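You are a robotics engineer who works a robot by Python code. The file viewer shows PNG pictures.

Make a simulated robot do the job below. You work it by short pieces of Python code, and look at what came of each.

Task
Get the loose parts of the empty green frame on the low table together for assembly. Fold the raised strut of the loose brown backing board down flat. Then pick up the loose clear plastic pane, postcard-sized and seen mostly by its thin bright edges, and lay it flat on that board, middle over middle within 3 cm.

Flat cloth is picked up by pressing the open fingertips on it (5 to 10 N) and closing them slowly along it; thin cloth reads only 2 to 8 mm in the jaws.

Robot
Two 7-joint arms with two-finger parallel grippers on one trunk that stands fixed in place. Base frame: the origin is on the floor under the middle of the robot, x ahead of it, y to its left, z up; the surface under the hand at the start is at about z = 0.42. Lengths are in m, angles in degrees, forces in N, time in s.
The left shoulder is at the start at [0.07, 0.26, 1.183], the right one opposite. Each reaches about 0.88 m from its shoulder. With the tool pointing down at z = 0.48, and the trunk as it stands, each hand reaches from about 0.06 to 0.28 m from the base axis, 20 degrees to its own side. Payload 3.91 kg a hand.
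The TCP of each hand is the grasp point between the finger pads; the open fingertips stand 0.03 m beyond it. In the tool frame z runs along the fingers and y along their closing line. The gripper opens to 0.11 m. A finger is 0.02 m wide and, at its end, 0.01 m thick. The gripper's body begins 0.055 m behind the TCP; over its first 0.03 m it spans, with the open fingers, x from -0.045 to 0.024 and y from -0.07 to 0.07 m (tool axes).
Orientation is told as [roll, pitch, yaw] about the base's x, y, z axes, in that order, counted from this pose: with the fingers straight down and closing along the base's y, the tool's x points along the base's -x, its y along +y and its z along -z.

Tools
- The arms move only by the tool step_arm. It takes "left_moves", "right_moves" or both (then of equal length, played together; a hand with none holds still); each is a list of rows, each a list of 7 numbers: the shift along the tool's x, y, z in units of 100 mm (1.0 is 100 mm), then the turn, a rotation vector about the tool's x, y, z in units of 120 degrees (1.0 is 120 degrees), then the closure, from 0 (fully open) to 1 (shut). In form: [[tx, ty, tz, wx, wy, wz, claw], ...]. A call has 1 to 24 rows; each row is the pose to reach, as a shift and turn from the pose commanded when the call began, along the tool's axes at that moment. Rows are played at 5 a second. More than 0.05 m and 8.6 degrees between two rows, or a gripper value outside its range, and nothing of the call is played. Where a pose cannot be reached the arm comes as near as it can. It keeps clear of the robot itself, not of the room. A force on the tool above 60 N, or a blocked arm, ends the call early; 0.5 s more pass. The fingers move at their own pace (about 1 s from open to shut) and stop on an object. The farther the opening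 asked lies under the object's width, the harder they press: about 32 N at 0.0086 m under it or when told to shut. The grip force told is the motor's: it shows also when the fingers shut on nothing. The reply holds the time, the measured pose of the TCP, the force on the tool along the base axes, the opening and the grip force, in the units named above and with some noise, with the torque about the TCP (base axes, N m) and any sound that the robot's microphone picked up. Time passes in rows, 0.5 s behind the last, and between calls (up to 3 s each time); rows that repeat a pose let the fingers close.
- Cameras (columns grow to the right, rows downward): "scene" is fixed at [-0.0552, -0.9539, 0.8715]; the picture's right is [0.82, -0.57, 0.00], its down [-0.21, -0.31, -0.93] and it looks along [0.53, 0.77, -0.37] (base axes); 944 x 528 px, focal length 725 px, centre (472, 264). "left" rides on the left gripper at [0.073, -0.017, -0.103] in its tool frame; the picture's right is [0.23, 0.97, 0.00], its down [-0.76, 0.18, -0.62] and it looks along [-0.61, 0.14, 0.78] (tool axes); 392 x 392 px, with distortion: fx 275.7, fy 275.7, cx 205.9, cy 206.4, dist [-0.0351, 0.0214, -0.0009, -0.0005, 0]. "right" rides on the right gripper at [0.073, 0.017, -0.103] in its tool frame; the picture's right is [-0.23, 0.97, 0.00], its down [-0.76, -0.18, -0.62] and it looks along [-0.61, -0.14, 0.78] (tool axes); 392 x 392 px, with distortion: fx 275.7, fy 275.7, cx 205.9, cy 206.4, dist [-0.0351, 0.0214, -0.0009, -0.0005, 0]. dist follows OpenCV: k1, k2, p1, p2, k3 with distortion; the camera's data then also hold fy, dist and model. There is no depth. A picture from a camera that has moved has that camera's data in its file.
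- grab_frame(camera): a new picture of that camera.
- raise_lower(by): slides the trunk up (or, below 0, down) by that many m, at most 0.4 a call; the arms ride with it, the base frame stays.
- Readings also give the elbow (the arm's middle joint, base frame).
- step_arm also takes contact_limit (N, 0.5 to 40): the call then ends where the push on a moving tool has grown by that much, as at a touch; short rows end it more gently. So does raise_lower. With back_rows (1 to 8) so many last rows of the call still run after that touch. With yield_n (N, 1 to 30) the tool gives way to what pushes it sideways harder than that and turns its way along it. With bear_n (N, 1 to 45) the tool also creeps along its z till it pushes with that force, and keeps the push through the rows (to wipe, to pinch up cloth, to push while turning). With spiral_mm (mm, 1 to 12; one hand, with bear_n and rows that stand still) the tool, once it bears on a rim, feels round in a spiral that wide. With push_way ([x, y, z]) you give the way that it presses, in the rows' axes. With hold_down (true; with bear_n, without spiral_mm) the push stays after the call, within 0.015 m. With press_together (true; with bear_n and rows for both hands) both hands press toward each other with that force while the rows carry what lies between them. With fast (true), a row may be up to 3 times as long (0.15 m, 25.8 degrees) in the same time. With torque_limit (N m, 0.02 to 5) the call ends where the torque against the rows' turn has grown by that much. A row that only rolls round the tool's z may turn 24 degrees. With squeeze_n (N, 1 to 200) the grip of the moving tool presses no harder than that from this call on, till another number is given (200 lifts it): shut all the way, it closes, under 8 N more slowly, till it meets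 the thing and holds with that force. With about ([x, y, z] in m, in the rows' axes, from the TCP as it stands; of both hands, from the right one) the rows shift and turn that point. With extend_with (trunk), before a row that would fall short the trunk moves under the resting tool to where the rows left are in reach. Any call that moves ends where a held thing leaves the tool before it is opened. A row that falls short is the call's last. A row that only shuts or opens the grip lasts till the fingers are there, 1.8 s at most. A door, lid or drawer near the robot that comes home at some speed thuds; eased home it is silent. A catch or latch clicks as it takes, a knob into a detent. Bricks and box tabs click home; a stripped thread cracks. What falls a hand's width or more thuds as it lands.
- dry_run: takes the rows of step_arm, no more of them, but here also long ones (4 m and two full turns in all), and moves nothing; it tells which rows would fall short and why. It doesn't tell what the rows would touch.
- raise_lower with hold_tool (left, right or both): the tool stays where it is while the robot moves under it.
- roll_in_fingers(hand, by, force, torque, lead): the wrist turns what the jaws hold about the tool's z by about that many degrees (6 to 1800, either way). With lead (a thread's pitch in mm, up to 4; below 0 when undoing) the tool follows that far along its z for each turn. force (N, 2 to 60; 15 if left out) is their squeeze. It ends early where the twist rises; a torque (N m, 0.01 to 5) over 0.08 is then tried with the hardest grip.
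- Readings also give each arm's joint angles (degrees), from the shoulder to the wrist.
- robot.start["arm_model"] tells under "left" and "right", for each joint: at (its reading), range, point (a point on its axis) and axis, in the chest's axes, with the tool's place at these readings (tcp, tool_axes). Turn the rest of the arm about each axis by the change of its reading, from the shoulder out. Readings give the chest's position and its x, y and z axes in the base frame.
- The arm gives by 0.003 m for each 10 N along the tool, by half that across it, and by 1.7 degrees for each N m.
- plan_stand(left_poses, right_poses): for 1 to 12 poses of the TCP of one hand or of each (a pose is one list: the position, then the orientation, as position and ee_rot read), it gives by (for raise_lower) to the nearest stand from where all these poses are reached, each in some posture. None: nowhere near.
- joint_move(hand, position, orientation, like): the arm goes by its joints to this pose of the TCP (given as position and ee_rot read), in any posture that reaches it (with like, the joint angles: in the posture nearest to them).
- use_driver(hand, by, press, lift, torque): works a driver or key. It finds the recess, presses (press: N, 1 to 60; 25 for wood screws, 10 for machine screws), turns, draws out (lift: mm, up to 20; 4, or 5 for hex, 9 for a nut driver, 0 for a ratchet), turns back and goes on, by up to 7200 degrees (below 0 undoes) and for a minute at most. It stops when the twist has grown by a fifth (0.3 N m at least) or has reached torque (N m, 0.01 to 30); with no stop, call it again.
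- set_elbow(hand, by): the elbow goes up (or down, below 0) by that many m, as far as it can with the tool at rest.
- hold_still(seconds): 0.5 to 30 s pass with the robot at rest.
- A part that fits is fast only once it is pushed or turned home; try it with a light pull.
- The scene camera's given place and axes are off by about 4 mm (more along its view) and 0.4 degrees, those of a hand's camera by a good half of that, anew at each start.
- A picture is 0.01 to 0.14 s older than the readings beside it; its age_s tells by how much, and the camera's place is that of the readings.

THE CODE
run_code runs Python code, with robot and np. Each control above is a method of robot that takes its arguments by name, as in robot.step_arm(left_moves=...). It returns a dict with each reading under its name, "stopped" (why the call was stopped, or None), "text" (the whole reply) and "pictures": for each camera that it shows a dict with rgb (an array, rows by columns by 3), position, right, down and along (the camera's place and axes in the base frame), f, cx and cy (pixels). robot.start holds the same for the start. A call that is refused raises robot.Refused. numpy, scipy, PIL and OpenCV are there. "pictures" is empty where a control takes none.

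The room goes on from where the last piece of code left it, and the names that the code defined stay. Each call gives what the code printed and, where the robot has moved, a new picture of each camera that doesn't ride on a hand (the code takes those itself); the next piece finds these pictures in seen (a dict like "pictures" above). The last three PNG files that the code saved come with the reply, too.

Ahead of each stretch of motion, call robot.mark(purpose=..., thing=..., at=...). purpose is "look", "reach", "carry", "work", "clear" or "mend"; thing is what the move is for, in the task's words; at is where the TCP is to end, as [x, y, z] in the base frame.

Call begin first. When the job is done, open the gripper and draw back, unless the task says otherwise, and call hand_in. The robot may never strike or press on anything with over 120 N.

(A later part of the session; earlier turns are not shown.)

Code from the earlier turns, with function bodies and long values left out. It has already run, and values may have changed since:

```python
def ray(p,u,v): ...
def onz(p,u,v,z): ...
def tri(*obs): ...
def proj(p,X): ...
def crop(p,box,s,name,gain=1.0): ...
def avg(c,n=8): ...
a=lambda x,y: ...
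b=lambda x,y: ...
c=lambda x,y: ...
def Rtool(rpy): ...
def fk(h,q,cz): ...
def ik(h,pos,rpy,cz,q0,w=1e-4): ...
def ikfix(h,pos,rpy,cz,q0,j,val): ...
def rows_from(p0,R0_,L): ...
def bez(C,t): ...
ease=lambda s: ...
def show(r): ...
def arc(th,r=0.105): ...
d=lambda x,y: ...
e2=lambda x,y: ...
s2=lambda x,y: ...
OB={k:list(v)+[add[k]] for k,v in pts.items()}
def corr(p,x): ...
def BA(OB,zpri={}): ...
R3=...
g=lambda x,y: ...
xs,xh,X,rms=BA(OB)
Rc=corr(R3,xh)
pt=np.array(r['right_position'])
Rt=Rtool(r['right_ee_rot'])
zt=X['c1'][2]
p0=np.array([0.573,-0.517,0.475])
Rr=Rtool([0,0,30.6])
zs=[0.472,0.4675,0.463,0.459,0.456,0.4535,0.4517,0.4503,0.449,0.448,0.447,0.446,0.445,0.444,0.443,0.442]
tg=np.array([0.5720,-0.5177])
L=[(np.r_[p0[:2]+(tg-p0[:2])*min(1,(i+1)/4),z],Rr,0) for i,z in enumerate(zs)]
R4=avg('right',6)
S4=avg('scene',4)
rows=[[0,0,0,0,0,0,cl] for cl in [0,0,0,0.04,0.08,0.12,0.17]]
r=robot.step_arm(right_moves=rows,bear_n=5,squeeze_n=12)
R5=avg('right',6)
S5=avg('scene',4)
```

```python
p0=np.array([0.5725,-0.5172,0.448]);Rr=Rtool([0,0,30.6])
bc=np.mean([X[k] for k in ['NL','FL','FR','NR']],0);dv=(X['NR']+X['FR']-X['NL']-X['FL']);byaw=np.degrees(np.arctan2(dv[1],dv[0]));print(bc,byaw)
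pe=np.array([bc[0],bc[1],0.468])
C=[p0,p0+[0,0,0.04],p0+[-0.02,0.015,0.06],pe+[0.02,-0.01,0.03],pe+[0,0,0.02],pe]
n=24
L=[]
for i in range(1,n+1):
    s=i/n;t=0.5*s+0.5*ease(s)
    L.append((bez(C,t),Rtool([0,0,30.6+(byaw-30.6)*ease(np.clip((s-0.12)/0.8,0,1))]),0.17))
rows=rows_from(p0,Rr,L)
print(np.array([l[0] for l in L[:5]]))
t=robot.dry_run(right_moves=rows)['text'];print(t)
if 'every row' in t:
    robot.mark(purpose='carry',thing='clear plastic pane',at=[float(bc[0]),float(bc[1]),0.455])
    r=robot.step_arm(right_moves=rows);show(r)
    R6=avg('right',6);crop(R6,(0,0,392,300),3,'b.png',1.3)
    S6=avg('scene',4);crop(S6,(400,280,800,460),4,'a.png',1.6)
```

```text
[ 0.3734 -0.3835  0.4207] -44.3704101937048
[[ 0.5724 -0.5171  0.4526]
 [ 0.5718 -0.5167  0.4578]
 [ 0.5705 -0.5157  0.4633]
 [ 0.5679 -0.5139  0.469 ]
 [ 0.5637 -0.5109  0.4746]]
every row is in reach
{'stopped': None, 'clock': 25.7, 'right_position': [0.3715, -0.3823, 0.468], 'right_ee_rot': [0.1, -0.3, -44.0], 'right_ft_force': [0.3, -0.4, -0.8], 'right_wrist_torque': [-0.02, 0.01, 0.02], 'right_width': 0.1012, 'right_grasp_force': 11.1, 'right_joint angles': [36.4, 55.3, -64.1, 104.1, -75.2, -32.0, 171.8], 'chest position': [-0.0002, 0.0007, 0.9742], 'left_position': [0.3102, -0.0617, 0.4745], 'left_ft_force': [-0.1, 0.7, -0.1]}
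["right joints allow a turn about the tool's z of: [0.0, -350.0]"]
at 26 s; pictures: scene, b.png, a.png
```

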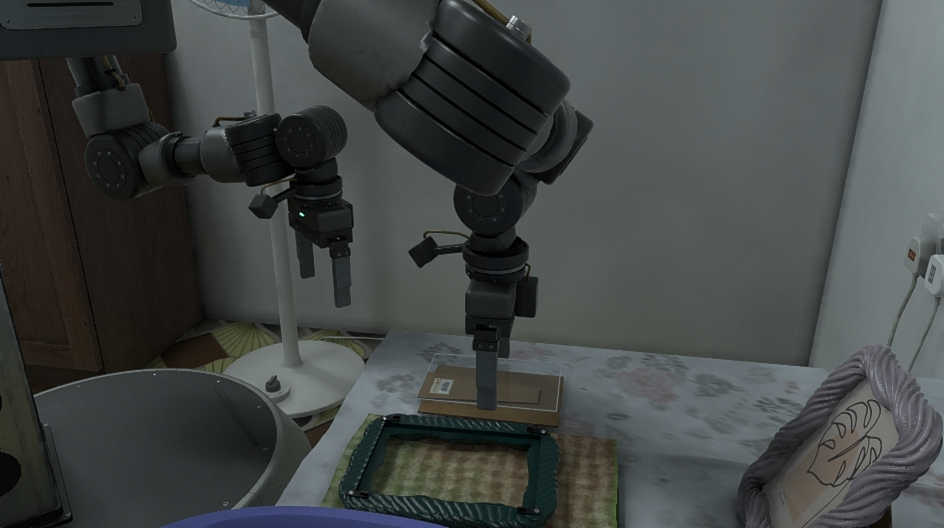

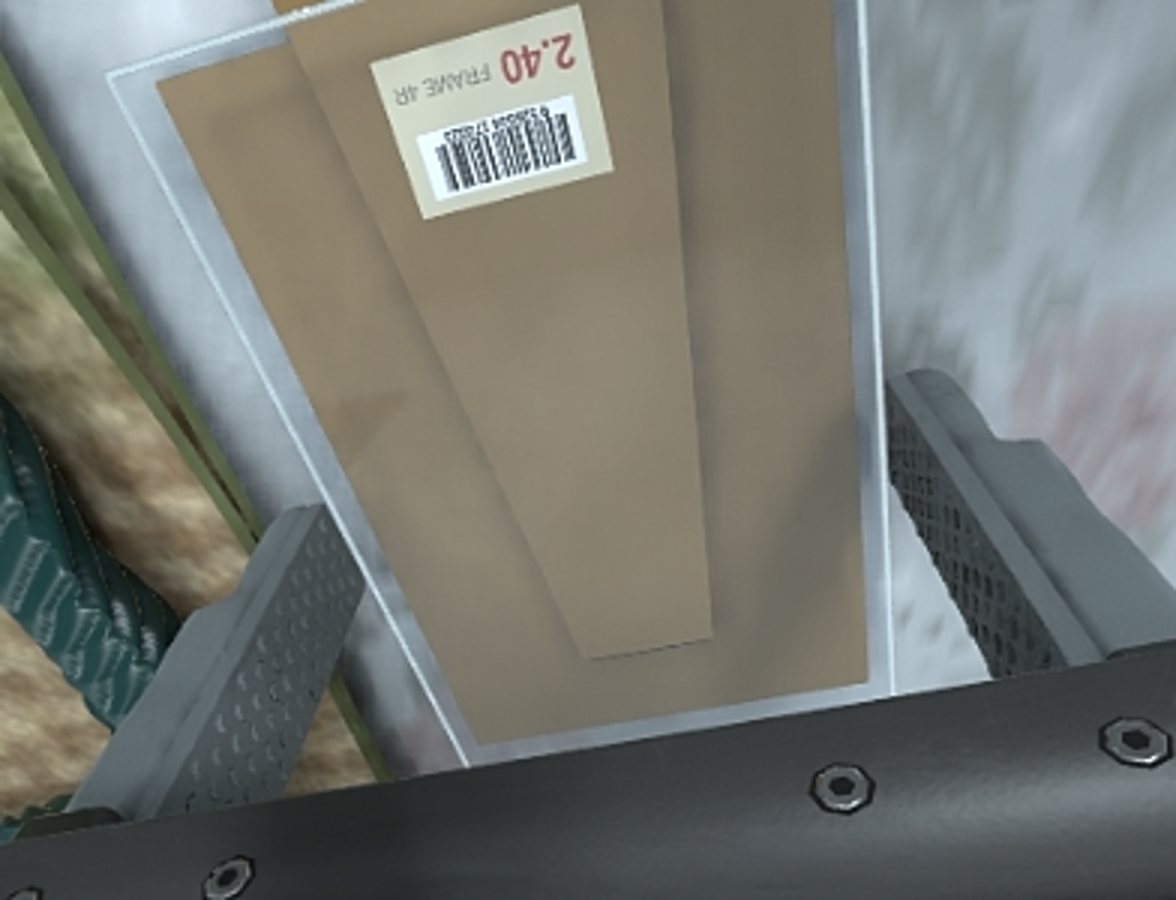

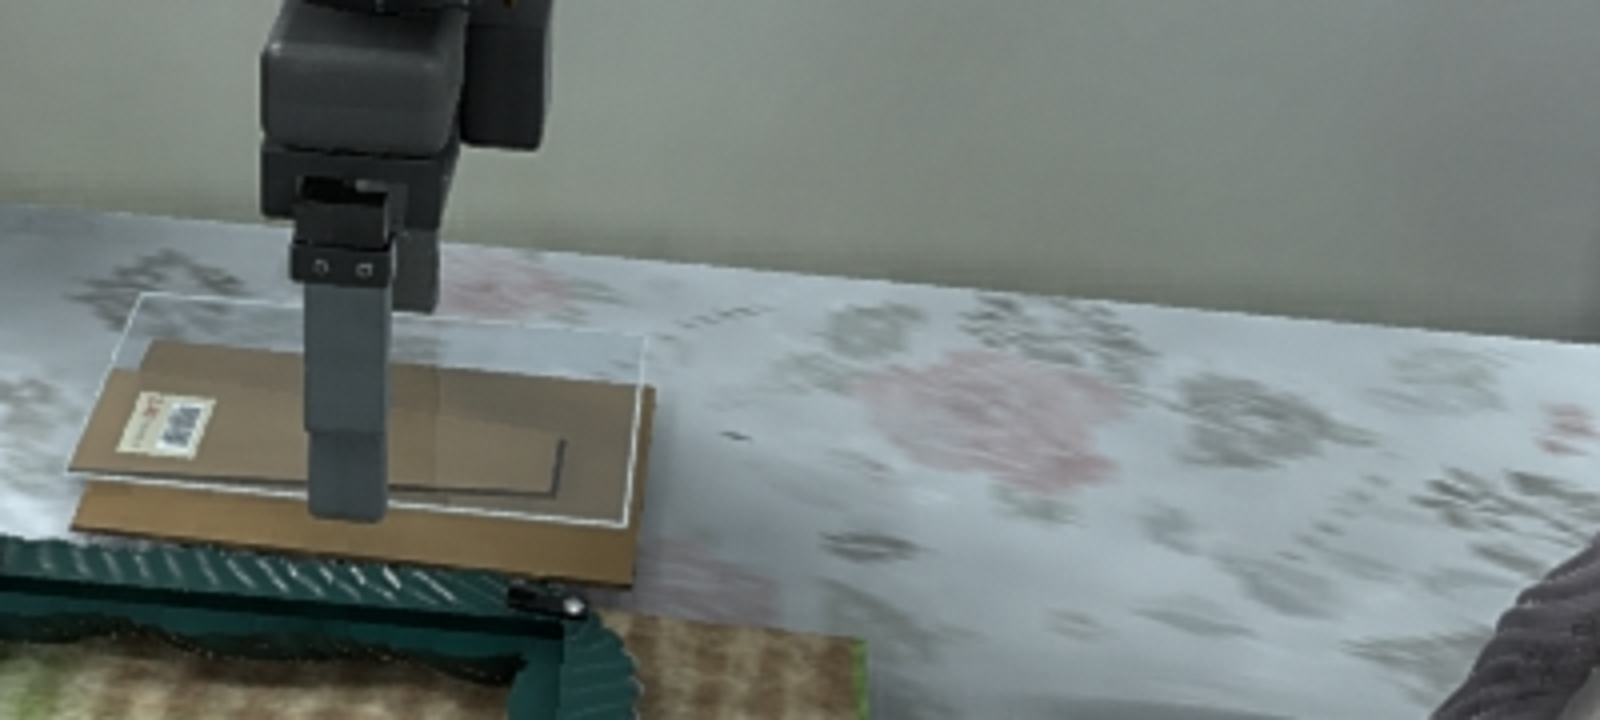

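```python
Rc=corr(R6,xh);pt=np.array(r['right_position']);Rt=Rtool(r['right_ee_rot'])
bw=Rt.T@(onz(Rc,157/3,81/3,0.4210)-pt);pw=Rt.T@(onz(Rc,108/3,75/3,pt[2]-0.0308)-pt);print(bw,pw)
dx=float(np.clip((bw-pw)[0],-0.004,0.004));dy=float(np.clip((bw-pw)[1],-0.003,0.003));print(dx,dy)
dz=[0.0025,0.005,0.0075,0.0095,0.011,0.012,0.013,0.0138,0.0146,0.0154]
rows=[[dx*10*min(1,(i+1)/4),dy*10*min(1,(i+1)/4),z*10,0,0,0,0.17] for i,z in enumerate(dz)]
robot.mark(purpose='carry',thing='clear plastic pane',at=[float(bc[0]),float(bc[1]),0.455])
r=robot.step_arm(right_moves=rows,contact_limit=3);show(r)
R7=avg('right',6);crop(R7,(0,0,392,300),3,'b.png',1.3)
S7=avg('scene',4);crop(S7,(400,335,580,435),7,'a.png',1.6)
```

```text
[ 0.0733 -0.0519  0.0465] [ 0.0751 -0.0502  0.0303]
-0.001783735738983619 -0.0016809736498036437
{'stopped': "stopped in row 10 (right hand): the force on the tool changed by as much as was asked; the commanded pose now lies on the row's line, as far along as the tool got", 'clock': 28.2, 'right_position': [0.3735, -0.3847, 0.4554], 'right_ee_rot': [0.1, -0.3, -44.0], 'right_ft_force': [0.3, 0.0, 0.3], 'right_wrist_torque': [0.01, 0.0, -0.01], 'right_width': 0.1012, 'right_grasp_force': 11.0, 'right_joint angles': [35.2, 54.9, -64.2, 101.9, -72.8, -32.4, 169.0], 'chest position': [-0.0004, 0.0007, 0.9741], 'left_position': [0.3101, -0.0616, 0.4744], 'left_ft_force': [0.0, -1.1, -0.7]}
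["right joints allow a turn about the tool's z of: [0.0, -350.0]", "stopped in row 10 (right hand): the force on the tool changed by as much as was asked; the commanded pose now lies on the row's line, as far along as the tool got"]
at 28 s; pictures: scene, b.png, a.png
```

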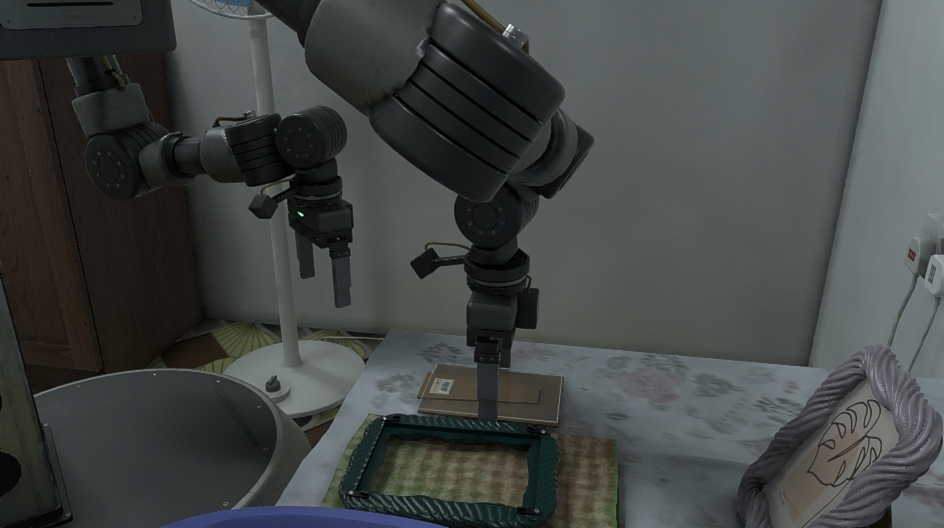

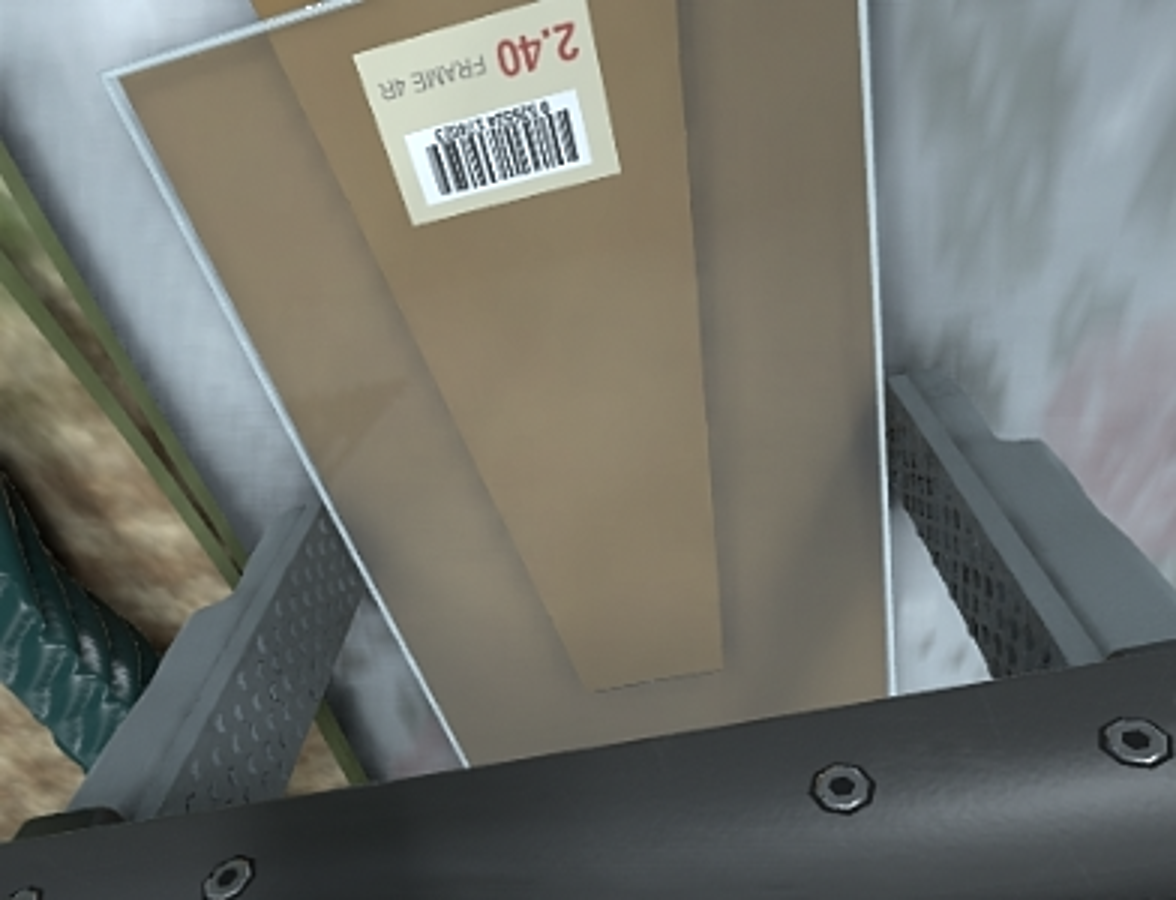

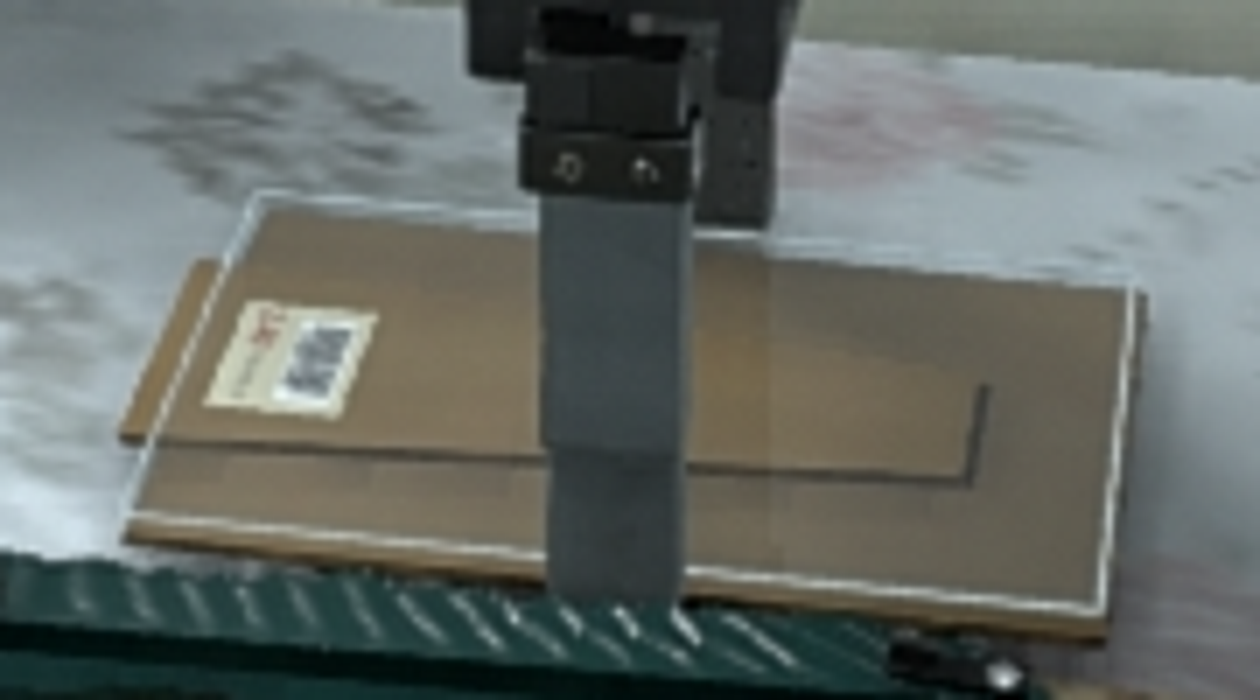

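```python
p0=np.array([0.3735,-0.3847,0.4554]);Rr=Rtool([0,0,-44.2])
L=[(p0,Rr,0),(p0,Rr,0)]
for dzz,dyaw in [(0.005,0),(0.015,0),(0.032,3),(0.055,9),(0.08,16),(0.1,22),(0.114,26),(0.12,28)]:
    L.append((p0+[0,0,dzz],Rtool([0,0,-44.2+dyaw]),0))
rows=rows_from(p0,Rr,L)
t=robot.dry_run(right_moves=rows)['text'];print(t)
if 'every row' in t:
    robot.mark(purpose='clear',thing='clear plastic pane',at=[0.3735,-0.3847,0.575])
    r=robot.step_arm(right_moves=rows);show(r)
    R8=avg('right',6);crop(R8,(0,0,392,300),3,'b.png',1.3)
    S8=avg('scene',6);crop(S8,(400,335,580,435),7,'a.png',1.6)
```

```text
every row is in reach
{'stopped': None, 'clock': 31.0, 'right_position': [0.373, -0.3844, 0.5743], 'right_ee_rot': [0.2, -0.1, -16.1], 'right_ft_force': [0.1, 0.7, -0.8], 'right_wrist_torque': [0.0, 0.02, 0.05], 'right_width': 0.1096, 'right_grasp_force': 0.0, 'right_joint angles': [63.8, 62.3, -85.0, 120.8, -79.9, -19.7, 162.4], 'chest position': [-0.0003, 0.0005, 0.9739], 'left_position': [0.3101, -0.0616, 0.4744], 'left_ft_force': [0.2, 0.6, -0.3]}
["right joints allow a turn about the tool's z of: [10.0, -330.0]"]
at 31 s; pictures: scene, b.png, a.png
```

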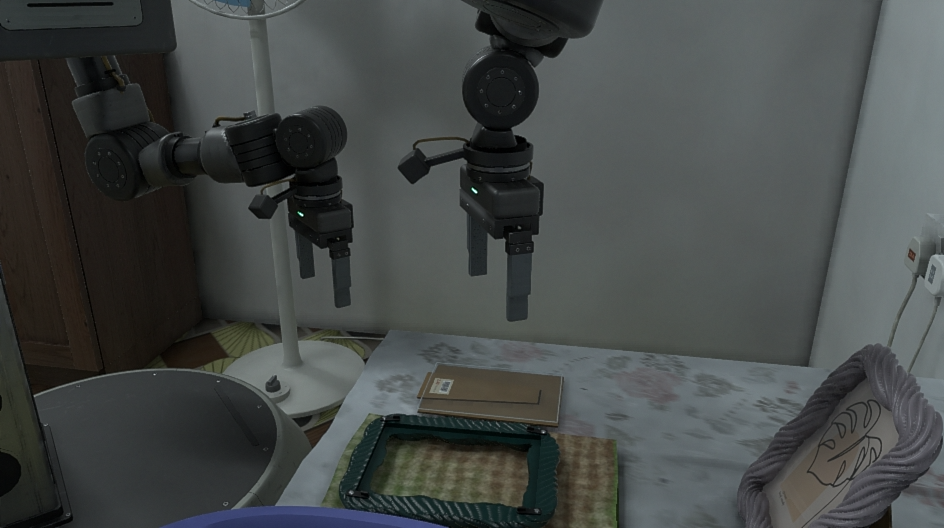

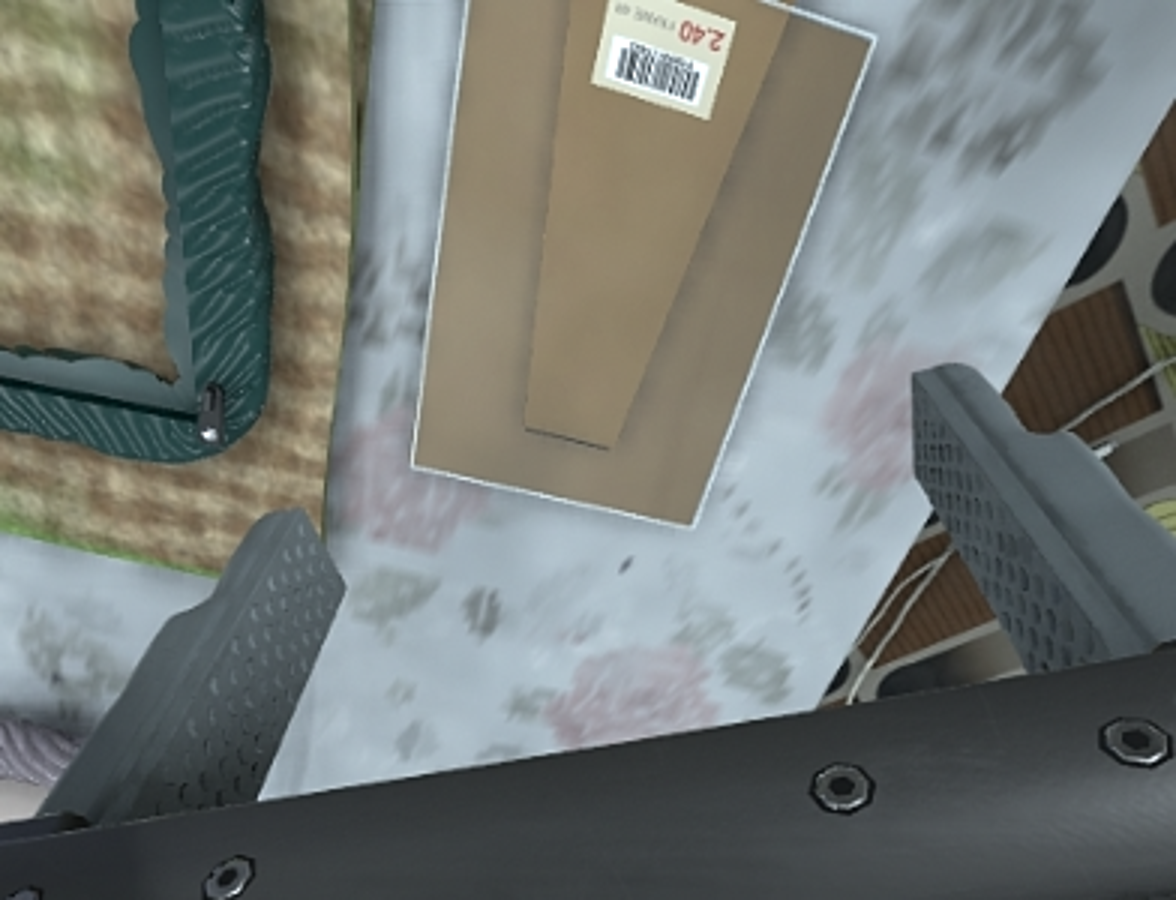

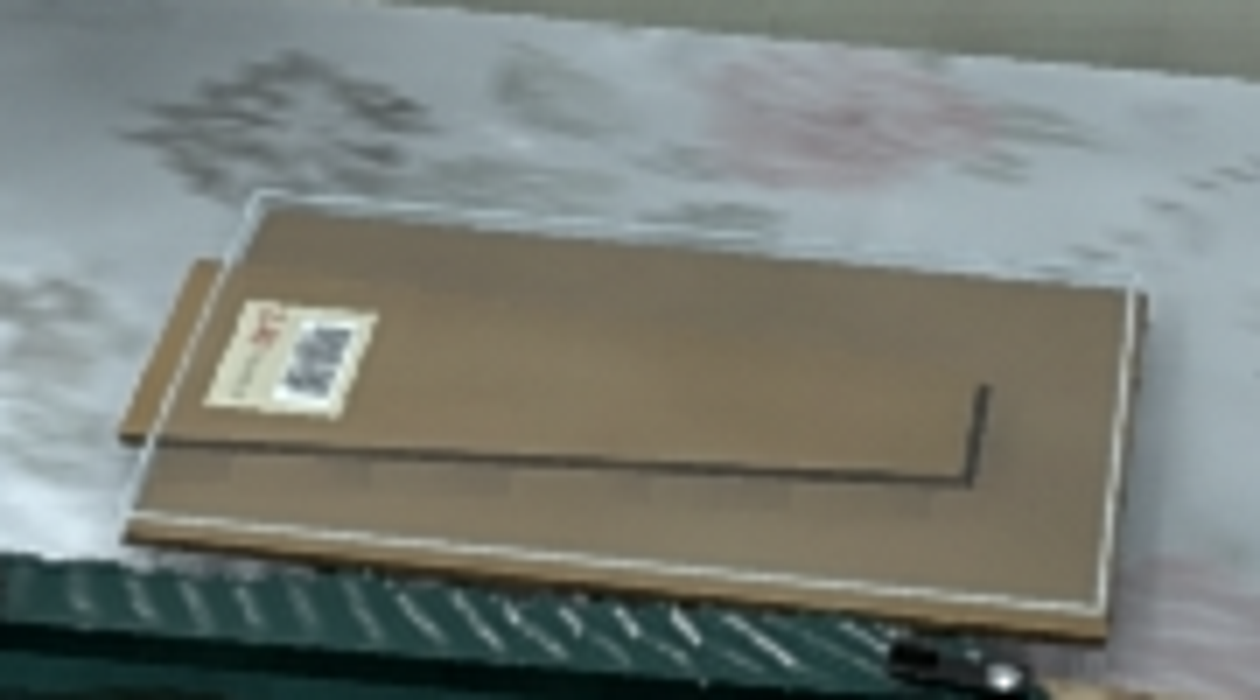

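```python
Sc=corr(S8,xs)
pn=np.array([onz(Sc,400+x/7,335+y/7,0.4243) for x,y in [(124,515),(260,192),(1136,281),(1101,611)]])
bd=np.array([onz(Sc,400+x/7,335+y/7,0.4207) for x,y in [(122,536),(268,210),(1148,295),(1106,636)]])
print(pn.mean(0),bd.mean(0),np.linalg.norm((pn.mean(0)-bd.mean(0))[:2]),'board moved',np.linalg.norm((bd.mean(0)-bc)[:2]))
```

```text
[ 0.3725 -0.383   0.4243] [ 0.3733 -0.3836  0.4207] 0.001032346485282467 board moved 0.00010552540586112104
at 31 s; pictures: none, as the robot has not moved
```

Request:
hand_in()

```text
Handed in.
```

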